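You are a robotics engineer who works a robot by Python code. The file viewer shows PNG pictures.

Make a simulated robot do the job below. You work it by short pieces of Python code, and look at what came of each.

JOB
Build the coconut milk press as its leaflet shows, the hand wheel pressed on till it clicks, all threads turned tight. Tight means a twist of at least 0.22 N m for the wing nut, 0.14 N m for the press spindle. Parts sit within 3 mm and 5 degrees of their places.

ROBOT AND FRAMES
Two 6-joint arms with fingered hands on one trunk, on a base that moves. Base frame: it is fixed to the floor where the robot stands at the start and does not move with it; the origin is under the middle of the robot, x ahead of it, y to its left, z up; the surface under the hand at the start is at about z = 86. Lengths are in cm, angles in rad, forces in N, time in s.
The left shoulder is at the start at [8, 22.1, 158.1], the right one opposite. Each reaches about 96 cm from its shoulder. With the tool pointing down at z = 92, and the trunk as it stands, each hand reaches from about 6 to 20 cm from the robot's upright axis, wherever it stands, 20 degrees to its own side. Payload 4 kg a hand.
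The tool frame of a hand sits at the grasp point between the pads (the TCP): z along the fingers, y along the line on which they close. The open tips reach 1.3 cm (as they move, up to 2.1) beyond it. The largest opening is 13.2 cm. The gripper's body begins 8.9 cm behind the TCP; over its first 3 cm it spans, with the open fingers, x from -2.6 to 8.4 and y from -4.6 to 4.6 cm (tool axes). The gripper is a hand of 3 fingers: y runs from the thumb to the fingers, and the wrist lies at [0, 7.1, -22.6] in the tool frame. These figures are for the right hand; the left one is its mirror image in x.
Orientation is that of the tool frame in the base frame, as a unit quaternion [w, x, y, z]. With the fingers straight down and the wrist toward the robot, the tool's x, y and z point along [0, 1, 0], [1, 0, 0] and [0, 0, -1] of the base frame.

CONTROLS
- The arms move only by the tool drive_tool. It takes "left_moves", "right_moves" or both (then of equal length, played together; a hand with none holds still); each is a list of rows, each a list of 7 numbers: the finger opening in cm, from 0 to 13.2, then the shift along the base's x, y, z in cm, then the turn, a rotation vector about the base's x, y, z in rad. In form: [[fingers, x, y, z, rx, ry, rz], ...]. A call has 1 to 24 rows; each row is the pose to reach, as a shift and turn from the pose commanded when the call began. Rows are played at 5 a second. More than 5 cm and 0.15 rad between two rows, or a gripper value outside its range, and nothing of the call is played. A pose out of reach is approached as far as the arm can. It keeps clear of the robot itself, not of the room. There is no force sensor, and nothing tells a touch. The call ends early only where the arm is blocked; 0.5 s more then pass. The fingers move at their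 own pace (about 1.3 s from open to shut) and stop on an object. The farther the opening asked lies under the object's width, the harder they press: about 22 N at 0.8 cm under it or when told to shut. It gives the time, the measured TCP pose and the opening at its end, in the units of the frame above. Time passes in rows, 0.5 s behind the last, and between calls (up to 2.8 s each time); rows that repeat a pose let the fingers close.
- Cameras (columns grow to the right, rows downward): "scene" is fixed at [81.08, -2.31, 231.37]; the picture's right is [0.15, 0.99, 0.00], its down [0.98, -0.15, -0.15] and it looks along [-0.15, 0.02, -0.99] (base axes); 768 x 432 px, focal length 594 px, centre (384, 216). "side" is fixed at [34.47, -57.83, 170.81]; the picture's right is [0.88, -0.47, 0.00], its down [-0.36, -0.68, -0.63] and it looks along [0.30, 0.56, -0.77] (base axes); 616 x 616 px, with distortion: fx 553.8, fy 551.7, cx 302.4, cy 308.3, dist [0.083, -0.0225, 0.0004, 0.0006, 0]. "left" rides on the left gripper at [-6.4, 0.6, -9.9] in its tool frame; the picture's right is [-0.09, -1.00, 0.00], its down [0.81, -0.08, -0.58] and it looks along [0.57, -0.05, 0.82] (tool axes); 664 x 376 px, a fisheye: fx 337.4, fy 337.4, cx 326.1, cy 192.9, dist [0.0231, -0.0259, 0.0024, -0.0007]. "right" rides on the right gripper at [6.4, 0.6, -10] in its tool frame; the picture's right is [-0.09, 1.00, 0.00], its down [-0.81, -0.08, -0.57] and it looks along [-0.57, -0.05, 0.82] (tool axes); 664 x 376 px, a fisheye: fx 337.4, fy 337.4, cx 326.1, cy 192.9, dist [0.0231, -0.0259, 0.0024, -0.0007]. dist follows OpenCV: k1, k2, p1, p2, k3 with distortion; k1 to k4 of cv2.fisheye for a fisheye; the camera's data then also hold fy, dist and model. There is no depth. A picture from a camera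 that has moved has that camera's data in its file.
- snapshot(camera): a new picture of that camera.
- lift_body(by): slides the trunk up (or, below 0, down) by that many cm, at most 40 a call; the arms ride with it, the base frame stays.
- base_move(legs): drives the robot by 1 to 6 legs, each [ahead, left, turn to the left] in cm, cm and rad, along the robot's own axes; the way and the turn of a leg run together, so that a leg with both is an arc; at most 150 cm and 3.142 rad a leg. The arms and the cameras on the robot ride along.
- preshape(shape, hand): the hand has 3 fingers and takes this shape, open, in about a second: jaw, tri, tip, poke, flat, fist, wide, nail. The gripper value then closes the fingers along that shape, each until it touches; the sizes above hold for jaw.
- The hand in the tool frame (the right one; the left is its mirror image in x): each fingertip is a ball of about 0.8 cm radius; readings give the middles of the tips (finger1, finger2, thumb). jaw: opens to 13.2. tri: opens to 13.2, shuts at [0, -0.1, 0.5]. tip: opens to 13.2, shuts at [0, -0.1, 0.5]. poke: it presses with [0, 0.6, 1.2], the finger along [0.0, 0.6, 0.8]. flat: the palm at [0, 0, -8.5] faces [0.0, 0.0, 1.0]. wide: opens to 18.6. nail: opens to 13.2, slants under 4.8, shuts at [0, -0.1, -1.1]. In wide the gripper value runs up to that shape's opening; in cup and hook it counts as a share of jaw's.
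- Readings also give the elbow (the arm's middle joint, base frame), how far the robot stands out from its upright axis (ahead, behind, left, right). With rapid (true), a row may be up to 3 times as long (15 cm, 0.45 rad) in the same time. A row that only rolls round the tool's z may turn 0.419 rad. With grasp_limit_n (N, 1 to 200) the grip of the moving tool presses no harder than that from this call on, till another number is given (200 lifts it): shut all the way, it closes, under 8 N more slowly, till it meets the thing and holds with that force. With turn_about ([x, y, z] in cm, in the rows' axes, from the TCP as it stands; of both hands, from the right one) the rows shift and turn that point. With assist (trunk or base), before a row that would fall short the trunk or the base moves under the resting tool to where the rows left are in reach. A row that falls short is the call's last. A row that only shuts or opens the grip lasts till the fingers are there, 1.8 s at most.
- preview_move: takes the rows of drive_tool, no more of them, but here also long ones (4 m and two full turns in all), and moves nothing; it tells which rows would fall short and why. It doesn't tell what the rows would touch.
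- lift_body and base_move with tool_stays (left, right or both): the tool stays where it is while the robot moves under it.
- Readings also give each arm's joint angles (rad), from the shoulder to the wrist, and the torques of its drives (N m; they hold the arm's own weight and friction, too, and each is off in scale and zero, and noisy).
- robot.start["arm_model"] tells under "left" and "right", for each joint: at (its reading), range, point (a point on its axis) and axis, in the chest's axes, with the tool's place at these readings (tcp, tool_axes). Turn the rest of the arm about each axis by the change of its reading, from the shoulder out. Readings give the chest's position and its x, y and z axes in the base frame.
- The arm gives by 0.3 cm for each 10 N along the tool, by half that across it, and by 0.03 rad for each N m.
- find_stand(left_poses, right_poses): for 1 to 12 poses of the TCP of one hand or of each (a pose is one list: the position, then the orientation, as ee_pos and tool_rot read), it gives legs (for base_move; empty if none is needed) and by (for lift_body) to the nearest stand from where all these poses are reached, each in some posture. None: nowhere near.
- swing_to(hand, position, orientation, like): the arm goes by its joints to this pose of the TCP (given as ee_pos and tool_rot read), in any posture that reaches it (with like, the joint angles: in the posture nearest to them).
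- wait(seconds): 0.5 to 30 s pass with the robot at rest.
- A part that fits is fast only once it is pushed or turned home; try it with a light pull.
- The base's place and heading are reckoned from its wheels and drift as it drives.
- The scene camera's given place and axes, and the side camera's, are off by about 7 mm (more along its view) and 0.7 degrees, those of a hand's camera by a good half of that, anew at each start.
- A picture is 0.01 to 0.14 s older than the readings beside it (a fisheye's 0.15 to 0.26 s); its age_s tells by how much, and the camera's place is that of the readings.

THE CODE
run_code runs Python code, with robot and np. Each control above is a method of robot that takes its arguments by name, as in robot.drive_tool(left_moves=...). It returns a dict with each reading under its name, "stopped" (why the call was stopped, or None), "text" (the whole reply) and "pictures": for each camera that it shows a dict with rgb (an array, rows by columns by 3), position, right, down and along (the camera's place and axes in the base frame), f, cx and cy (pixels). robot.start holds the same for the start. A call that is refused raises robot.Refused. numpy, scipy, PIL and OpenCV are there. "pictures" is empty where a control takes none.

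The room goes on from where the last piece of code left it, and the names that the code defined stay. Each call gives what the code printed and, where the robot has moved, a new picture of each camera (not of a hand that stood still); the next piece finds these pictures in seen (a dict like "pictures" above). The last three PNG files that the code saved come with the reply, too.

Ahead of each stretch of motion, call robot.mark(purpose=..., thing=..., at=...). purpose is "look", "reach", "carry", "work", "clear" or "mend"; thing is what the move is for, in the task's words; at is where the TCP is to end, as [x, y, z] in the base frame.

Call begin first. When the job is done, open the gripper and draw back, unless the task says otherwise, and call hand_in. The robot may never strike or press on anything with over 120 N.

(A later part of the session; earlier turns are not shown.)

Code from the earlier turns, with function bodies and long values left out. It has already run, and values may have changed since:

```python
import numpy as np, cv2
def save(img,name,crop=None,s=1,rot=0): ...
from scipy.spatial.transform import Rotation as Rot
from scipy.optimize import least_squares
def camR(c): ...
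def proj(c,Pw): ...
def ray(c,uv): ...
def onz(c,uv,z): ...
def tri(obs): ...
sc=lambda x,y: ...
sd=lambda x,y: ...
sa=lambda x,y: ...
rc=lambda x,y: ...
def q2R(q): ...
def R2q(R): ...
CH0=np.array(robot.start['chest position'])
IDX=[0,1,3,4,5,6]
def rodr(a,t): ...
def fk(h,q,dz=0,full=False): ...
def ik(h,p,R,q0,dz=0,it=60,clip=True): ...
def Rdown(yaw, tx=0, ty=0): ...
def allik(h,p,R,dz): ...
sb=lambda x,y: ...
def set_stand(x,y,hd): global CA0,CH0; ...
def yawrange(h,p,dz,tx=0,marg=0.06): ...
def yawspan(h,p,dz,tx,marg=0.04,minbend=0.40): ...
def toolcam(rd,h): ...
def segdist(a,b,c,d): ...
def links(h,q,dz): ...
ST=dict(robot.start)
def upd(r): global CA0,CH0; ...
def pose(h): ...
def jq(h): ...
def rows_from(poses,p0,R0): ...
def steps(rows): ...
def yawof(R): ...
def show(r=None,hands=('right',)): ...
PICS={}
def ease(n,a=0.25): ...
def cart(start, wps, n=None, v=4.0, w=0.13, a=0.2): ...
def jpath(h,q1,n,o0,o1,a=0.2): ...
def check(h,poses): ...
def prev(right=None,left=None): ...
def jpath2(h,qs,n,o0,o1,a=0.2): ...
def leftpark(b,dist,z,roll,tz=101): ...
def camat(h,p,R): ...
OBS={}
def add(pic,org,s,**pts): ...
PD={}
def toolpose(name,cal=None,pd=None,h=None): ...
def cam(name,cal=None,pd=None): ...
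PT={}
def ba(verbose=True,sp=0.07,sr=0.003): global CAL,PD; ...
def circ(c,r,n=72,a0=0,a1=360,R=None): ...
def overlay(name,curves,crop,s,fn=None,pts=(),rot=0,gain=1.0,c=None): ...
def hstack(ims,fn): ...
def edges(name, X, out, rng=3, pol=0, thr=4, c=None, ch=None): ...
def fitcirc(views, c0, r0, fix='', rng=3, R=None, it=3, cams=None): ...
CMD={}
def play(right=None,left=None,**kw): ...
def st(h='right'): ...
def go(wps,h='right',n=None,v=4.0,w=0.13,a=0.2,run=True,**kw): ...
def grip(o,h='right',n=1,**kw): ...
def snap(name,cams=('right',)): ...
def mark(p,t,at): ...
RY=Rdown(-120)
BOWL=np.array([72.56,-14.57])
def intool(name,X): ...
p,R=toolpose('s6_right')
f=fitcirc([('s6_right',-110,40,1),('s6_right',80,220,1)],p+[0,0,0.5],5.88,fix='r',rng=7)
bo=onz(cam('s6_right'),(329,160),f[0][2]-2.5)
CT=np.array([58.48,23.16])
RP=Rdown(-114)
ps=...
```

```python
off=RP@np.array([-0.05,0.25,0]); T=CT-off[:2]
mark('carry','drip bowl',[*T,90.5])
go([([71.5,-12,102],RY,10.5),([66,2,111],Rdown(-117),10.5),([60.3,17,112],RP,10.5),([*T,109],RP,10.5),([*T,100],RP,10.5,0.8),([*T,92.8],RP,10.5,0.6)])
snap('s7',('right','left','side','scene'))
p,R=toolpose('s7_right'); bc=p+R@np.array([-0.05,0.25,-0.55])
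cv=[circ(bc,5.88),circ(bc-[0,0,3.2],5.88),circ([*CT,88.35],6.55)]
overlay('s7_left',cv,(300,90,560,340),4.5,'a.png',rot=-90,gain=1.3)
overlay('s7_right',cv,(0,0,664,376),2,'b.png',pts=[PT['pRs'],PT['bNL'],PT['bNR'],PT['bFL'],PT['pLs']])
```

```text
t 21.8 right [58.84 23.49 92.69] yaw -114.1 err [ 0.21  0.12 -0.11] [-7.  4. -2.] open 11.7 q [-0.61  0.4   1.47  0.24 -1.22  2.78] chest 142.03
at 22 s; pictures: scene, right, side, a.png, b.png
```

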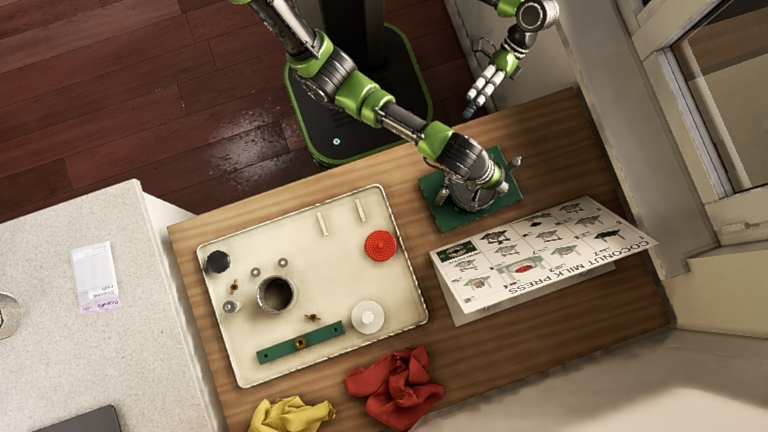

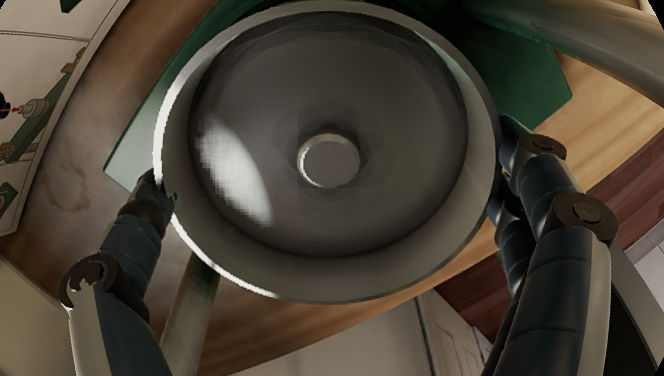

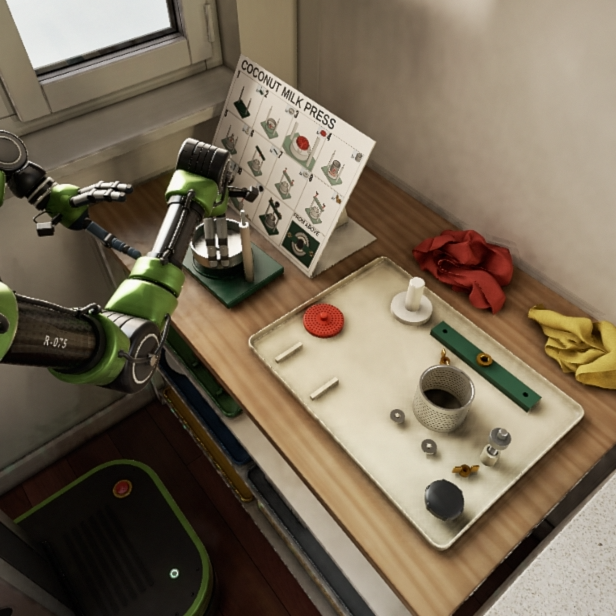

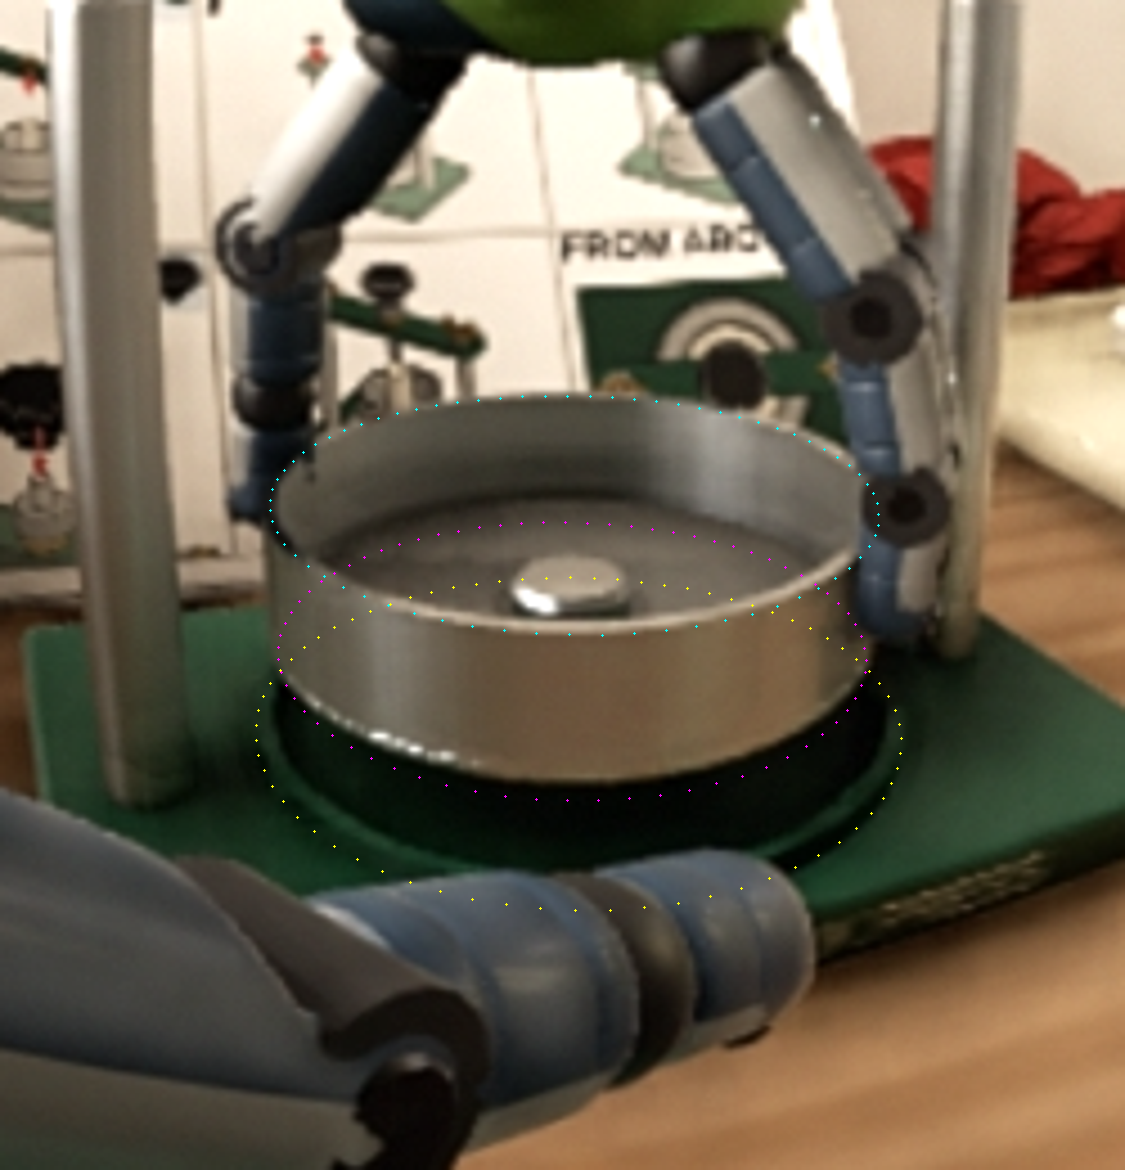

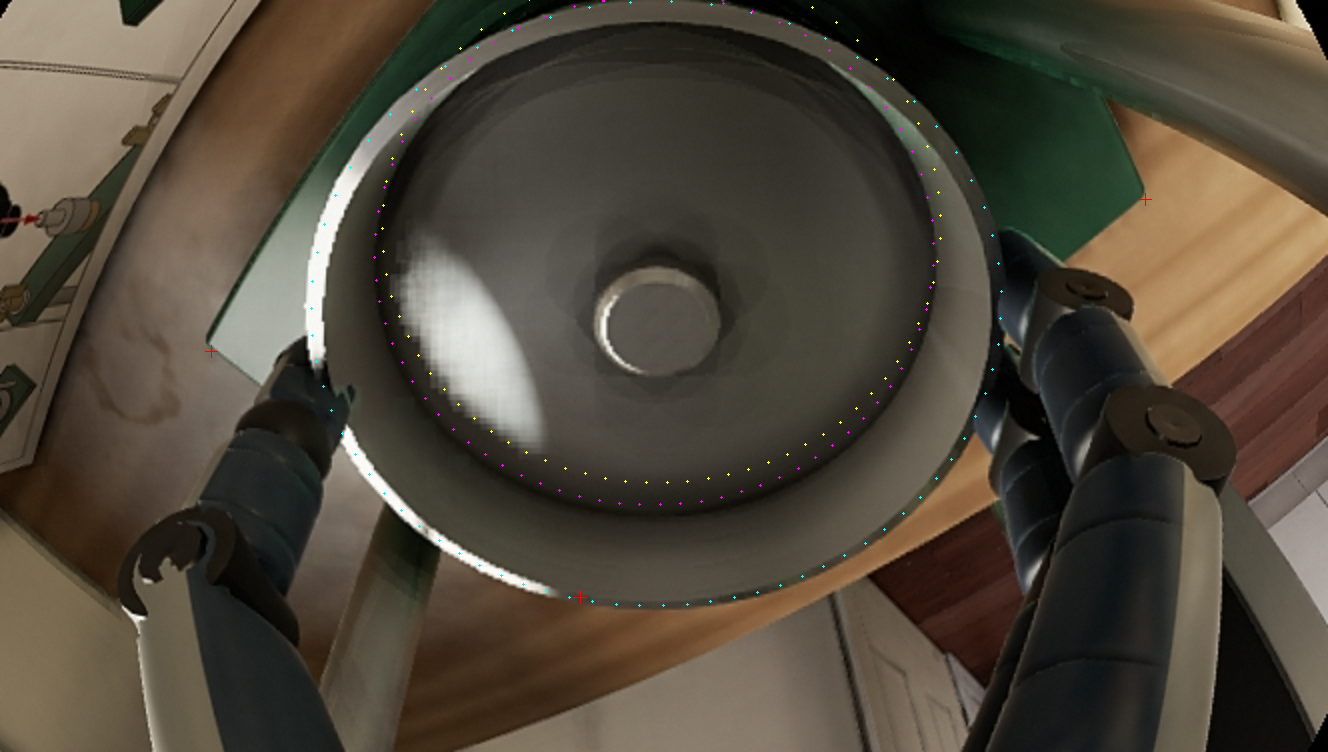

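```python
def shift(a,b,box):
    A=cv2.cvtColor(PICS[a]['rgb'],cv2.COLOR_RGB2GRAY).astype(np.float32); B=cv2.cvtColor(PICS[b]['rgb'],cv2.COLOR_RGB2GRAY).astype(np.float32)
    x0,y0,x1,y1=box; m=6; T=A[y0:y1,x0:x1]; Wn=B[max(y0-m,0):y1+m,max(x0-m,0):x1+m]
    s=cv2.matchTemplate(Wn,T,cv2.TM_CCOEFF_NORMED); j,i=np.unravel_index(s.argmax(),s.shape)
    if not(0<i<s.shape[1]-1 and 0<j<s.shape[0]-1): return None
    dx=0.5*(s[j,i-1]-s[j,i+1])/(s[j,i-1]-2*s[j,i]+s[j,i+1]); dy=0.5*(s[j-1,i]-s[j+1,i])/(s[j-1,i]-2*s[j,i]+s[j+1,i])
    return np.round([i+dx-(x0-max(x0-m,0)),j+dy-(y0-max(y0-m,0)),s[j,i]],2)
for n in ('s5_left','s6_left','s7_left'):
    print(n,PICS[n]['tp'],[shift('s4_left',n,b) for b in [(385,20,430,80),(460,62,495,95),(250,330,300,368),(360,330,410,368)]])
add('s7_right',(0,0),2,bNR=(1144,194),bFL=(206,341))
s=ba(sp=0.12,sr=0.003); print(PD['s7_right'],PD['s5_right'])
CT=((PT['pLs']+PT['pRs']+PT['pLt']+PT['pRt'])/4)[:2]; print(CT)
cl=cam('s4_left')
print(fitcirc([('s7_left',0,360,0)],bc,5.88,fix='r',cams=[cl]))
print(fitcirc([('s7_right',-100,40,0),('s7_right',90,220,0)],bc,5.88,fix='r'))
print(fitcirc([('s7_left',0,360,0),('s7_right',-100,40,0),('s7_right',90,220,0)],bc,5.88,cams=[cl,cam('s7_right'),cam('s7_right')]))
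print('bottom',fitcirc([('s7_left',110,240,0)],bc-[0,0,2.8],5.88,fix='r',cams=[cl]))
```

```text
s5_left [ 42.58  23.86 103.03] [array([-0.44, -0.18,  0.98]), array([-0.78, -0.04,  1.  ]), array([-0.33, -0.06,  0.98]), array([-0.45, -0.02,  0.99])]
s6_left [ 42.4   23.79 103.03] [array([-0.37, -0.21,  0.96]), array([-0.78, -0.01,  1.  ]), array([-0.38, -0.01,  0.98]), array([-0.49,  0.04,  0.99])]
s7_left [ 42.5   23.88 103.11] [array([-0.54, -0.1 ,  0.93]), array([-1.08, -0.41,  0.98]), array([-0.62, -0.75,  0.98]), array([-0.76, -0.69,  0.99])]
rms 0.37 {('s4_right', 'faTR'): [0.1, 1.4], ('s4_right', 'Rtip2'): [-1.7, 1.5]}
scene [ 0.315 -0.269  1.074] [-13.636   4.003   2.949]
side [-0.751  0.184  0.586] [4.746 6.902 3.324]
left [ 0.362 -0.31  -0.1  ] [-1.795 -1.45   0.987]
right [-0.285  0.     0.236] [12.718  4.251 -2.933]
pre [-0.028 -0.011 -0.001] []
[-0.088  0.014  0.045  0.001  0.     0.002] [-0.061 -0.085 -0.073 -0.001  0.001  0.001]
[58.561 23.165]
(array([58.785, 23.104, 93.295,  5.88 ]), 0.36, 71)
(array([58.641, 23.279, 93.191,  5.88 ]), 0.38, 46)
(array([58.698, 23.175, 93.312,  5.811]), 0.4, 118)
bottom (array([58.161, 23.364, 90.794,  5.88 ]), 0.19, 32)
at 22 s; pictures: none, as the robot has not moved
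```

```python
T=CMD['right'][0][:2]+[-0.13,-0.03]
go([([*T,91.6],RP,10.5),([*T,90.35],RP,10.5,0.7)],v=0.8)
snap('s8',('right','left'))
def lcam(name,boxes=((385,20,430,80),(460,62,495,95),(250,330,300,368),(360,330,410,368),(300,296,345,335),(300,108,345,140)),ref='s4_left',vb=False):
    c=dict(cam(ref)); A=[];B=[]
    for b in boxes:
        s=shift(ref,name,b)
        if s is not None and s[2]>0.9: m=np.array([(b[0]+b[2])/2,(b[1]+b[3])/2]); A.append(ray(c,m)[0]); B.append(ray(c,m+s[:2])[0])
    if len(A)>=2:
        Rr_=Rot.align_vectors(np.array(A),np.array(B))[0].as_matrix(); Rc=Rr_@camR(c); c.update(right=Rc[:,0],down=Rc[:,1],along=Rc[:,2])
    if vb: print('lcam',len(A))
    return c
cl=lcam('s8_left',vb=True)
f=fitcirc([('s8_left',0,360,0)],[*CT,90.9],5.83,fix='r',cams=[cl]); print(f)
overlay('s8_left',[circ([*CT,f[0][2]],5.83),circ([*CT,88.35],6.55)],(360,90,560,340),5,'a.png',rot=-90,gain=1.3,c=cl)
```

```text
t 23.1 right [58.66 23.43 90.57] yaw -114.0 err [0.16 0.09 0.22] [-2.  2. -0.] open 11.63 q [-0.61  0.39  1.42  0.25 -1.16  2.77] chest 142.07
lcam 5
(array([58.884, 23.177, 91.057,  5.83 ]), 0.44, 67)
at 23 s; pictures: scene, right, side, a.png
```

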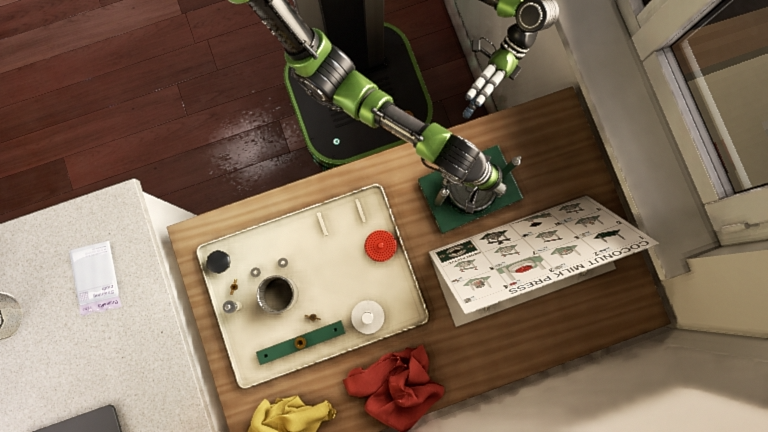

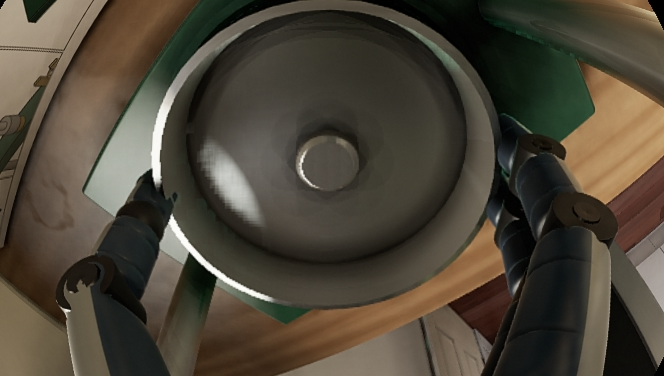

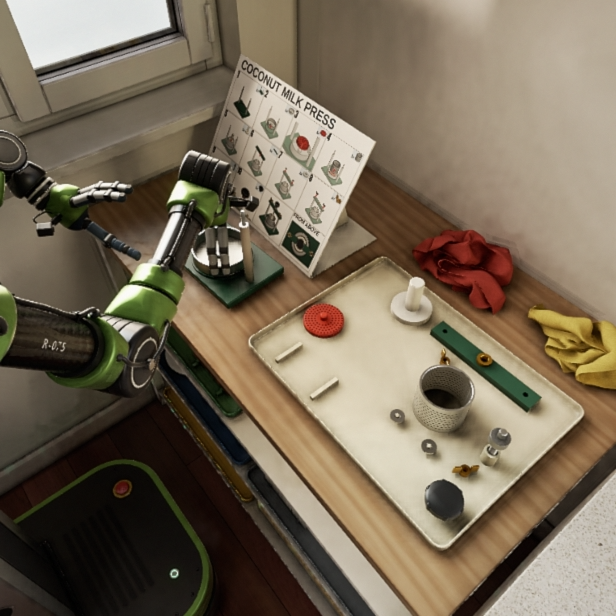

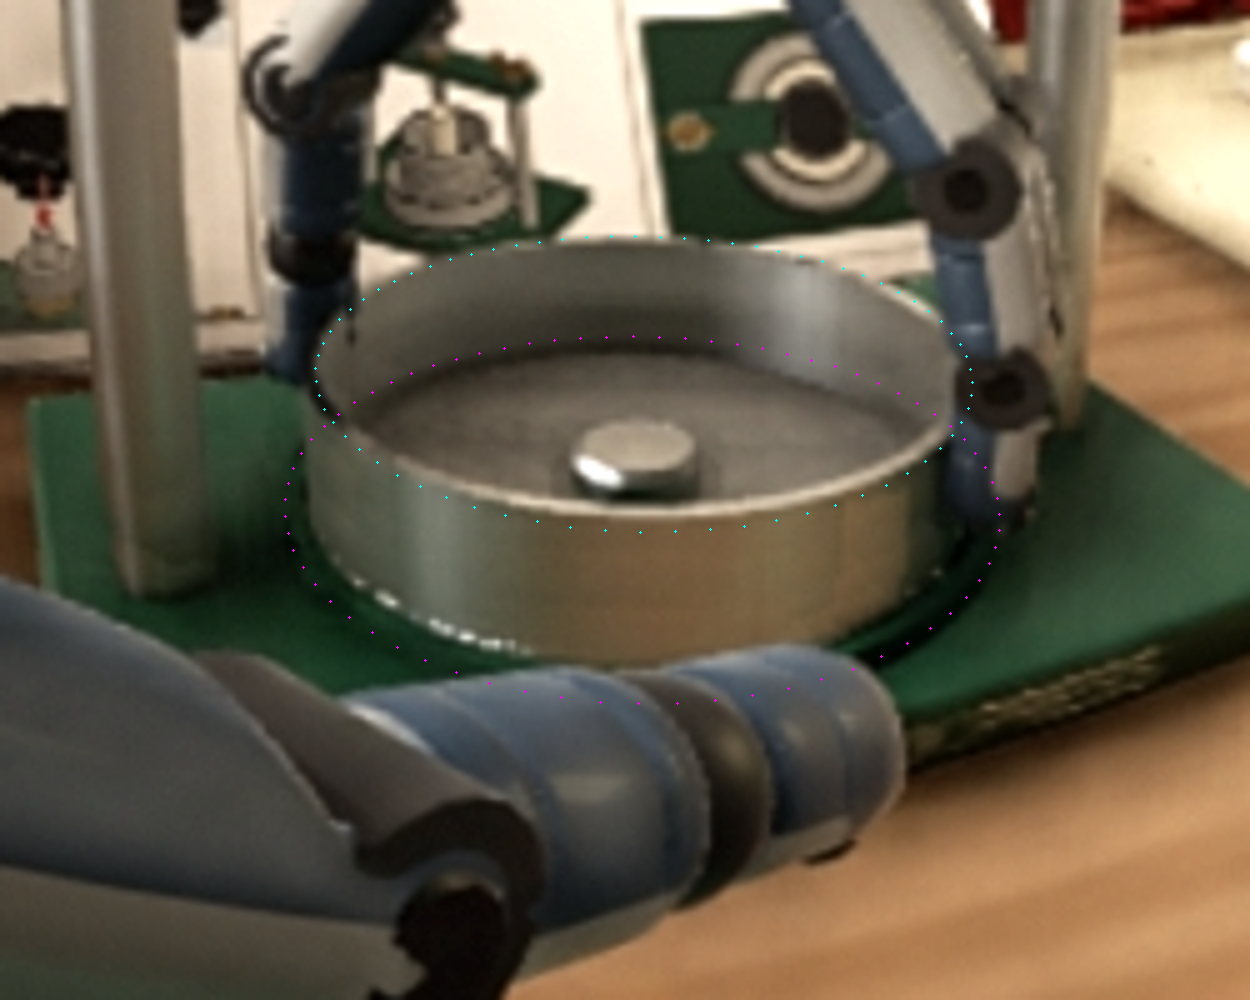

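```python
add('s8_right',(0,0),1,bNR=(595,111),bFL=(83.5,191),bNL=(287,324))
s=ba(sp=0.12,sr=0.003,verbose=False); print(PD['s8_right'])
def fitcirc_t(views,cams,c0,r0,fixr=True,rng=3,it=3):
    x=np.r_[c0,r0,0,0].astype(float); free=[0,1,2,4,5] if fixr else list(range(6)); Rf=lambda x:Rot.from_rotvec([x[4],x[5],0]).as_matrix()
    for k in range(it):
        E=[]
        for (nm,a0,a1,pol),c in zip(views,cams):
            n=max(8,int((a1-a0)/4)); e=edges(nm,circ(x[:3],x[3],n,a0,a1,Rf(x)),circ(x[:3],x[3]*1.05,n,a0,a1,Rf(x)),rng if k==0 else min(rng,2),pol,c=c)
            if e: E.append((c,n,a0,a1,[q[0] for q in e],np.array([q[1] for q in e]),np.array([q[2] for q in e])))
        def f(y):
            z=x.copy(); z[free]=y
            return np.concatenate([((proj(c,circ(z[:3],z[3],n,a0,a1,Rf(z))[ii])-uv)*nn).sum(1) for c,n,a0,a1,ii,uv,nn in E])
        s=least_squares(f,x[free],loss='cauchy',f_scale=0.4); x[free]=s.x
    return x,Rf(x),round(float(np.median(np.abs(s.fun))),2),len(s.fun)
cl=lcam('s8_left'); cr=cam('s8_right')
f=fitcirc_t([('s8_left',0,360,0),('s8_right',-100,40,0),('s8_right',90,220,0)],[cl,cr,cr],[58.6,23.25,91.05],5.85,fixr=False,rng=4); print(f[0],f[2:])
cv=[circ(f[0][:3],f[0][3],R=f[1]),circ([*CT,88.35],6.55),circ([*CT,88.35],6.1)]
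overlay('s8_right',cv,(70,0,610,340),2.8,'a.png',gain=1.8,pts=[PT['bNL'],PT['bNR'],PT['bFL']])
hstack([overlay('s8_side',[],(180,215,265,295),9,gain=1.4),overlay('s8_left',[],(400,130,510,300),5,gain=1.8,rot=-90)],'b.png')
```

```text
[ 0.013  0.003  0.027 -0.002 -0.001 -0.002]
[58.59  23.225 91.183  5.879  0.007  0.019] (0.45, 111)
Traceback (most recent call last):
  File "code27", line 20, in <module>
    hstack([overlay('s8_side',[],(180,215,265,295),9,gain=1.4),overlay('s8_left',[],(400,130,510,300),5,gain=1.8,rot=-90)],'b.png')
            ~~~~~~~^^^^^^^^^^^^^^^^^^^^^^^^^^^^^^^^^^^^^^^^^^^
  File "code20", line 12, in overlay
    c=c or cam(name); im=Image.fromarray(np.clip(PICS[name]['rgb'].astype(float)*gain,0,255).astype(np.uint8)).crop(crop)
           ~~~^^^^^^
  File "code19", line 27, in cam
    cal=cal or CAL; pc=PICS[name]; k=pc['cam']; c=dict(pc); d=cal[k]
                       ~~~~^^^^^^
KeyError: 's8_side'
at 23 s; pictures: a.png
```

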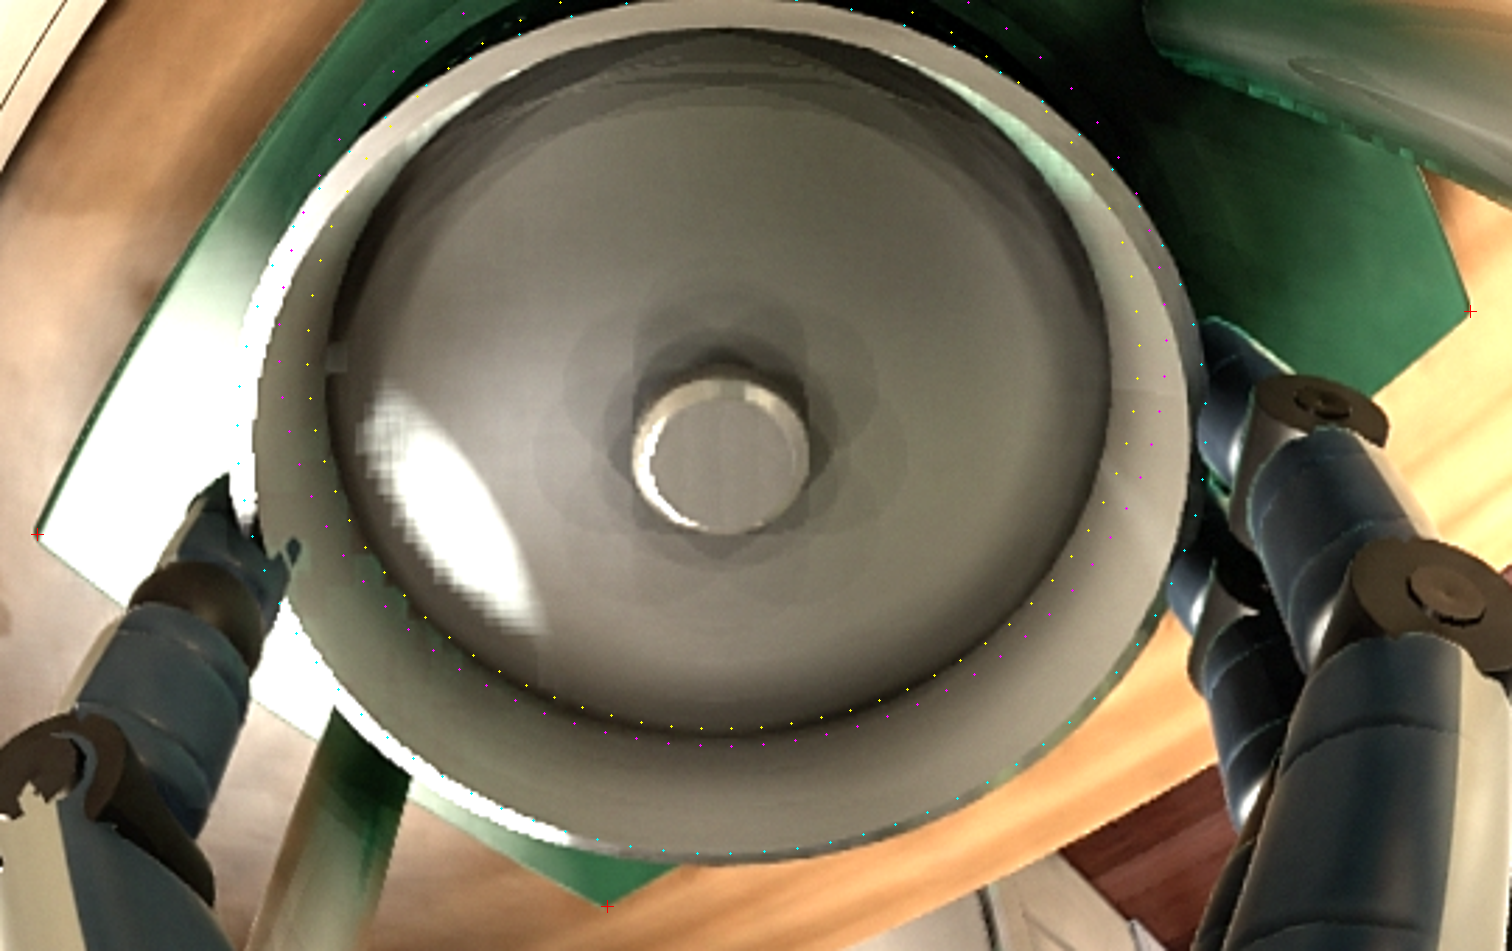

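```python
k=PT['knob']; print(k)
f=fitcirc([('s4_right',0,360,0),('s3_right',0,360,0),('s5_right',-150,0,0),('s4_side',0,360,0),('s3_left',0,360,0)][:2]+[('s3_left',-80,80,0),('s7_side',-30,150,0)],[k[0],k[1],87.3],3.8); print('plate',f)
RED=f[0][:2].copy()
cv=[circ(f[0][:3],f[0][3]),circ([*k[:2],k[2]],0.65,24),circ([*k[:2],f[0][2]],0.65,24),circ([*RED,86.3],f[0][3])]
hstack([overlay('s5_right',cv,(140,215,260,320),6),overlay('s4_left',cv,(385,15,435,85),9,rot=-90)],'a.png')
p0=CMD['right'][0].copy()
mark('clear','drip bowl',[*p0[:2],109])
grip(13.2)
mark('reach','red sieve plate',[*RED,88.7])
go([([*p0[:2],95],RP,13.2,0.7),([*p0[:2],106],RP,5),([60.5,17,110.5],RP,3.6),([66,5,106],Rdown(-118),3.6),([*RED,97],RY,3.6),([*RED,91.5],RY,3.6,0.6)])
snap('s9',('right','left','side','scene'))
cl=lcam('s9_left',vb=True)
f=fitcirc_t([('s9_left',0,360,0),('s9_side',0,360,0)],[cl,cam('s9_side')],[*CT,91.1],5.85,fixr=False,rng=3); print('bowl',f[0],f[2:])
hstack([overlay('s9_left',[circ([*CT,91.05],5.85)],(380,110,530,310),4.5,rot=-90,gain=1.5,c=cl),overlay('s9_side',[],(180,215,265,295),8,gain=1.4)],'b.png')
overlay('s9_right',cv,(170,0,500,260),4,'c.png')
```

```text
[69.261 -1.032 88.678]
plate (array([69.267, -1.11 , 87.456,  3.951]), 0.3, 229)
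t 24.1 right [58.68 23.39 90.38] yaw -114.2 err [0.18 0.05 0.03] [-7.  6. -4.] open 13.19 q [-0.61  0.39  1.41  0.24 -1.16  2.77] chest 142.04
tips [[1.16, 7.27, 0.65], [-1.07, 7.25, 0.7], [0.04, -7.49, 0.5]]
t 28.3 right [69.31 -1.02 91.52] yaw -120.1 err [0.04 0.09 0.02] [-1.  4. -2.] open 3.55 q [-0.08  0.29  1.6   0.48 -1.37  2.4 ] chest 142.04
lcam 6
bowl [58.797 23.002 90.944  5.862 -0.004 -0.014] (0.22, 151)
at 28 s; pictures: scene, right, side, a.png, b.png, c.png
```

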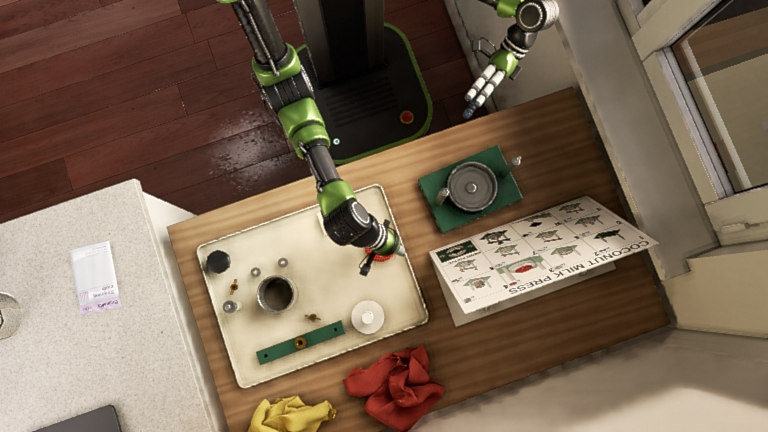

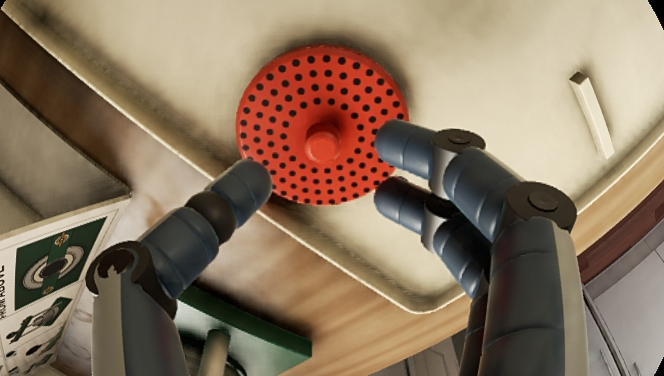

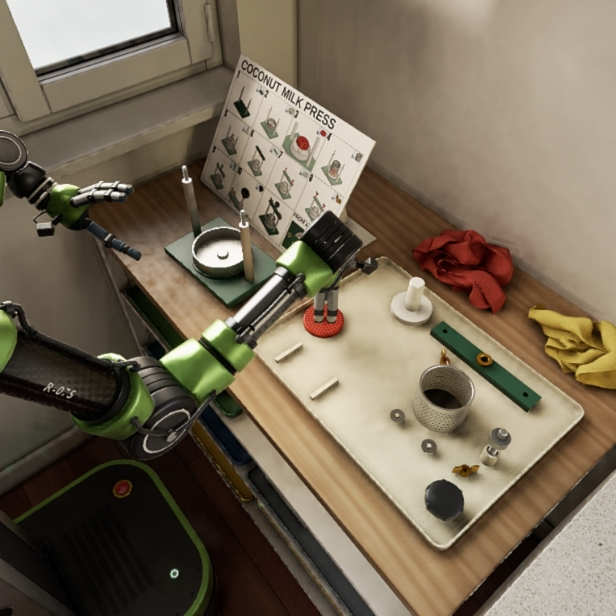

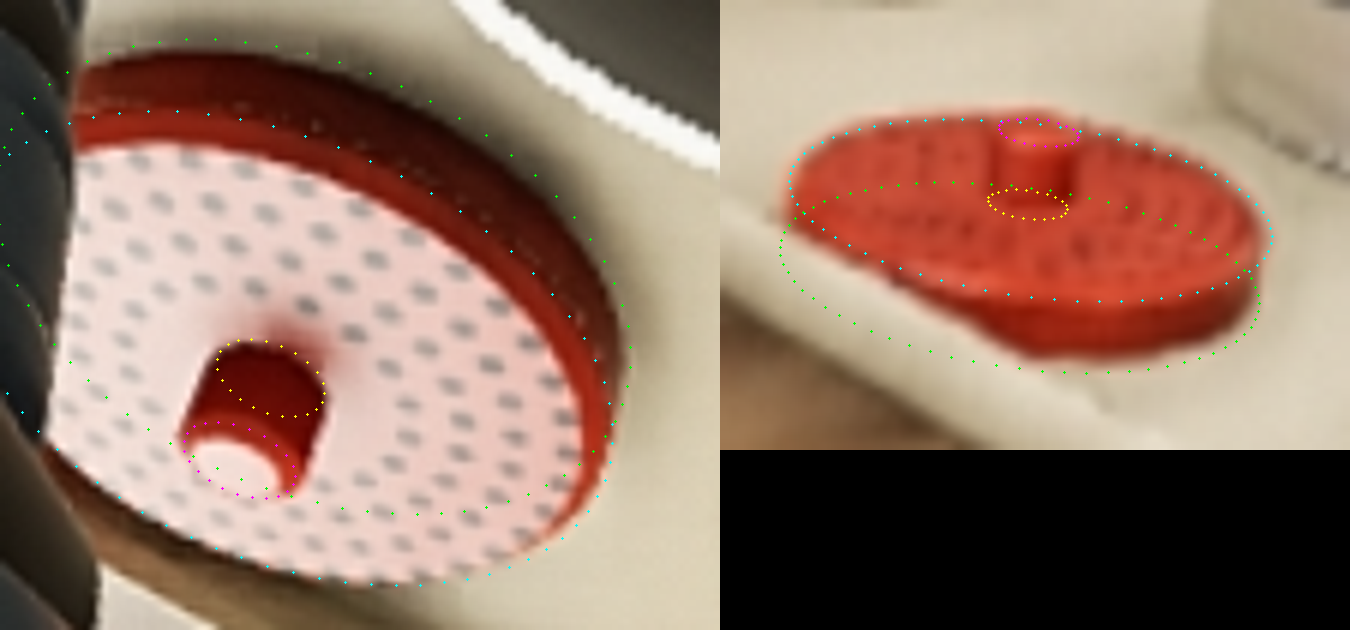

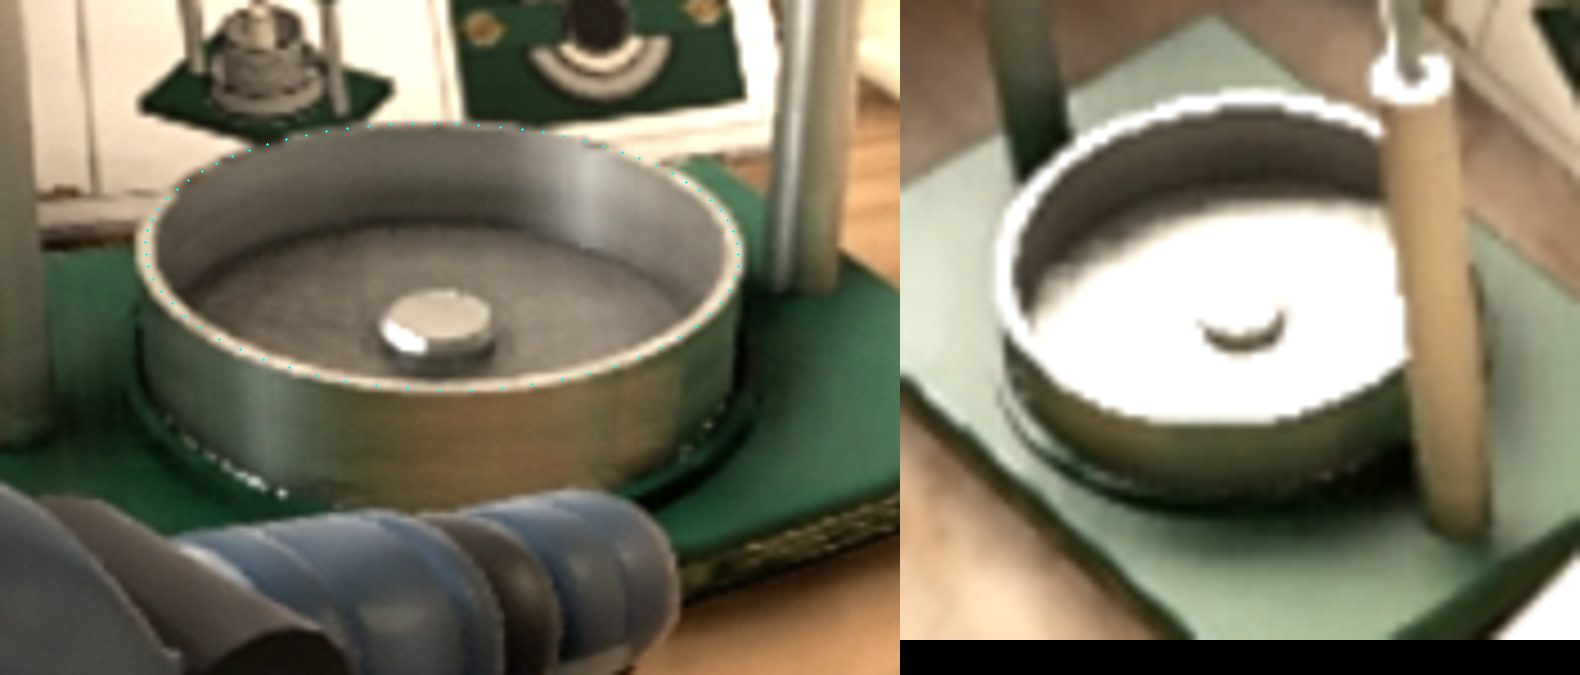

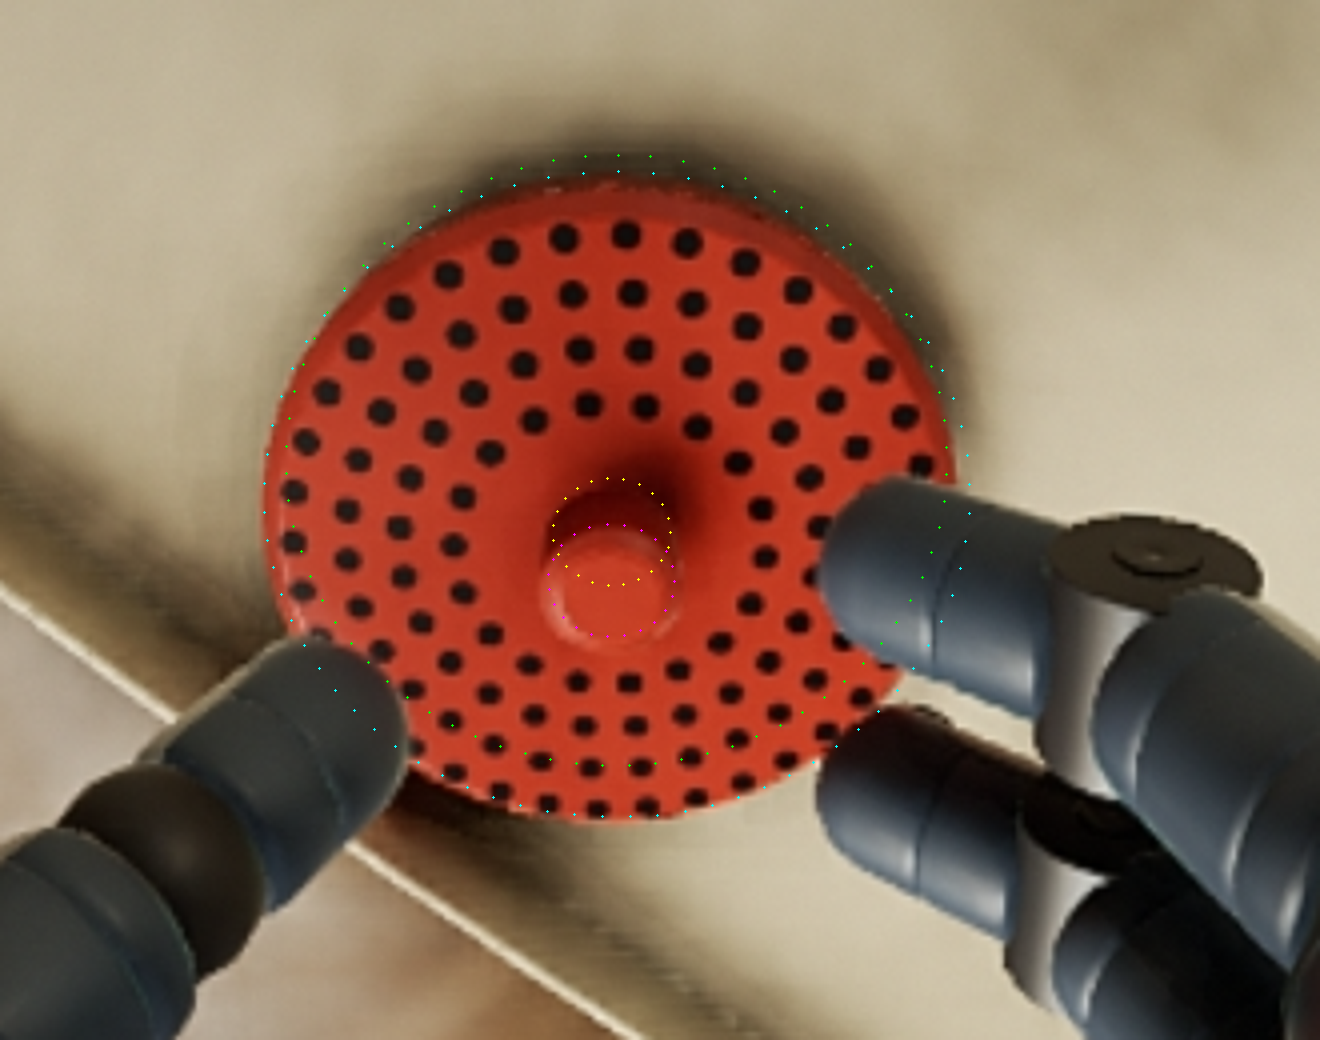

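```python
print(ST['right_fingertips'])
add('s9_right',(170,0),4,knob=(609,596))
add('s9_right',(0,0),1,w2f=(577.5,83),w2n=(608.5,156.5),bNR=(309.5,357))
s=ba(sp=0.12,sr=0.003); print(PT['knob'],PD['s9_right'])
f=fitcirc([('s9_right',-150,100,0),('s4_right',40,220,0),('s3_right',0,360,0),('s5_right',100,190,0)],[*RED,87.3],3.87); print('plate',f)
print(intool('s9_right',f[0][:3]),intool('s9_right',PT['knob']))
# the inner ring of holes gives the top face
c=cam('s9_right'); uv=np.array([(589,404),(645,407),(697,427),(738,462),(761,508),(765,556),(750,604),(720,642),(678,670),(629,683),(578,682),(529,664),(490,634),(463,593),(454,545),(463,497),(490,453),(535,421)])/4+[170,0]
for z in (87.3,87.5,87.7):
    X=onz(c,uv,z); print(z,X.mean(0),np.linalg.norm(X-X.mean(0),axis=1).mean().round(3))
```

```text
[[1.18, 2.6, 0.41], [-1.26, 2.62, 0.54], [0.07, -2.65, 0.48]]
rms 4.77 {('s0_scene', 'knob'): [1.7, -2.9], ('s0_scene', 'w2f'): [-10.7, 11.2], ('s0_scene', 'w2n'): [-10.9, 17.5], ('s3_left', 'boss'): [-1.9, -0.7], ('s3_right', 'knob'): [-0.2, 5.8], ('s3_right', 'w2f'): [3.0, -16.8], ('s3_right', 'w2n'): [-0.0, -24.9], ('s4_right', 'boss'): [-0.7, 1.6], ('s4_right', 'knob'): [0.1, 8.4], ('s4_right', 'w2f'): [0.0, -11.2], ('s4_right', 'w2n'): [-0.5, -20.3], ('s4_right', 'faTR'): [-0.0, 1.7], ('s4_right', 'Rtip0'): [1.0, -1.6], ('s4_right', 'Rtip2'): [-2.8, 1.1], ('s4_scene', 'Ltip1'): [-0.3, 1.4], ('s5_right', 'boss'): [0.1, -1.3], ('s5_right', 'w2f'): [-0.2, 11.7], ('s9_right', 'knob'): [-0.1, -66.3], ('s9_right', 'w2n'): [-0.1, 2.7]}
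scene [ 0.542 -0.377  1.111] [-12.3     4.064   1.456]
side [-0.495  0.117  0.558] [4.599 5.035 2.081]
left [ 0.405 -0.386 -0.071] [-0.982 -3.218  1.004]
right [-0.324  0.044  0.251] [12.984  3.317 -2.919]
pre [ 0.012 -0.071 -0.   ] []
[68.743 -0.633 88.914] [-3.136  2.324 -1.925 -0.016 -0.    -0.006]
plate (array([69.34 , -1.192, 87.435,  3.981]), 0.34, 129)
[3.984 0.508 2.187] [3.193 0.354 0.702]
87.3 [66.591  0.892 87.3  ] 1.509
87.5 [66.666  0.84  87.5  ] 1.484
87.7 [66.741  0.788 87.7  ] 1.458
at 28 s; pictures: none, as the robot has not moved
```

```python
del OBS[('s9_right','w2f')],OBS[('s9_right','w2n')]
add('s9_right',(0,0),1,w1f=(577.5,83),w1n=(608.5,156.5))
PD.pop('s9_right'); PT.pop('w2f'); PT.pop('w2n'); PT.pop('knob')
s=ba(sp=0.12,sr=0.003); print(PT['knob'],PD['s9_right'])
f=fitcirc([('s9_right',-150,100,0),('s4_right',40,220,0),('s3_right',0,360,0),('s5_right',100,190,0)],[*RED,87.3],3.87); print('plate',f)
print(intool('s9_right',f[0][:3]),intool('s9_right',PT['knob']))
c=cam('s9_right')
for z in (87.3,87.5,87.7):
    X=onz(c,uv,z); print(z,X.mean(0),np.linalg.norm(X-X.mean(0),axis=1).mean().round(3))
print(CMD['right'][0],toolpose('s9_right')[0])
```

```text
rms 0.36 {('s4_right', 'faTR'): [0.1, 1.5], ('s4_right', 'Rtip0'): [1.3, -0.8], ('s4_right', 'Rtip2'): [-1.3, 1.4], ('s4_scene', 'Ltip1'): [-0.6, 1.3]}
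scene [ 0.344 -0.282  1.025] [-13.125   4.108   2.709]
side [-0.778  0.181  0.563] [5.005 6.719 3.572]
left [ 0.388 -0.335 -0.084] [-1.396 -1.814  0.98 ]
right [-0.278 -0.038  0.218] [13.134  5.837 -3.044]
pre [-0.05   0.009 -0.001] []
[69.243 -1.032 88.69 ] [ 0.11  -0.144  0.063 -0.001 -0.     0.005]
plate (array([69.266, -1.071, 87.434,  3.956]), 0.27, 174)
[-0.168 -0.017  4.149] [-0.211 -0.036  2.894]
87.3 [69.136 -0.971 87.3  ] 1.768
87.5 [69.212 -1.025 87.5  ] 1.742
87.7 [69.289 -1.079 87.7  ] 1.717
[69.267 -1.11  91.5  ] [69.42  -1.164 91.583]
at 28 s; pictures: none, as the robot has not moved
```

```python
def rel(dx=0,dy=0,dz=0,h='right'):
    # a point shifted along the tool's x, y and the base's z from the commanded TCP
    return CMD[h][0]+CMD[h][1]@np.array([dx,dy,0])+[0,0,dz]
mark('reach','red sieve plate',rel(-0.2,-0.3,-2.68))
go([(rel(-0.2,-0.3,-1.5),RY,3.0),(rel(-0.2,-0.3,-2.68),RY,2.6,0.7)],v=1.0)
grip(0,grasp_limit_n=12)
snap('s10',('right',))
mark('carry','red sieve plate',[*CT,90.6])
go([(rel(dz=4),RY,0)],v=1.5)
snap('s11',('right','left'))
hstack([overlay('s10_right',[],(190,40,470,300),2.8),overlay('s11_right',[],(190,40,470,300),2.8)],'a.png')
overlay('s11_left',[],(280,0,450,110),7,'b.png',rot=-90)
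```

```text
t 29.9 right [69.43 -0.63 88.94] yaw -120.1 err [0.19 0.12 0.12] [ 1.  2. -2.] open 2.56 q [-0.09  0.28  1.53  0.48 -1.3   2.37] chest 142.17
t 30.8 right [69.44 -0.63 88.95] yaw -120.1 err [0.2  0.12 0.13] [ 1.  2. -2.] open 1.06 q [-0.09  0.28  1.53  0.48 -1.3   2.37] chest 142.16
tips [[1.21, 1.24, 0.5], [-1.25, 1.2, 0.5], [0.01, -1.46, 0.36]]
t 32.2 right [69.39 -0.7  92.91] yaw -120.1 err [0.15 0.05 0.09] [-1.  4. -2.] open 0.63 q [-0.09  0.3   1.62  0.47 -1.4   2.42] chest 141.95
at 32 s; pictures: scene, right, side, a.png, b.png
```

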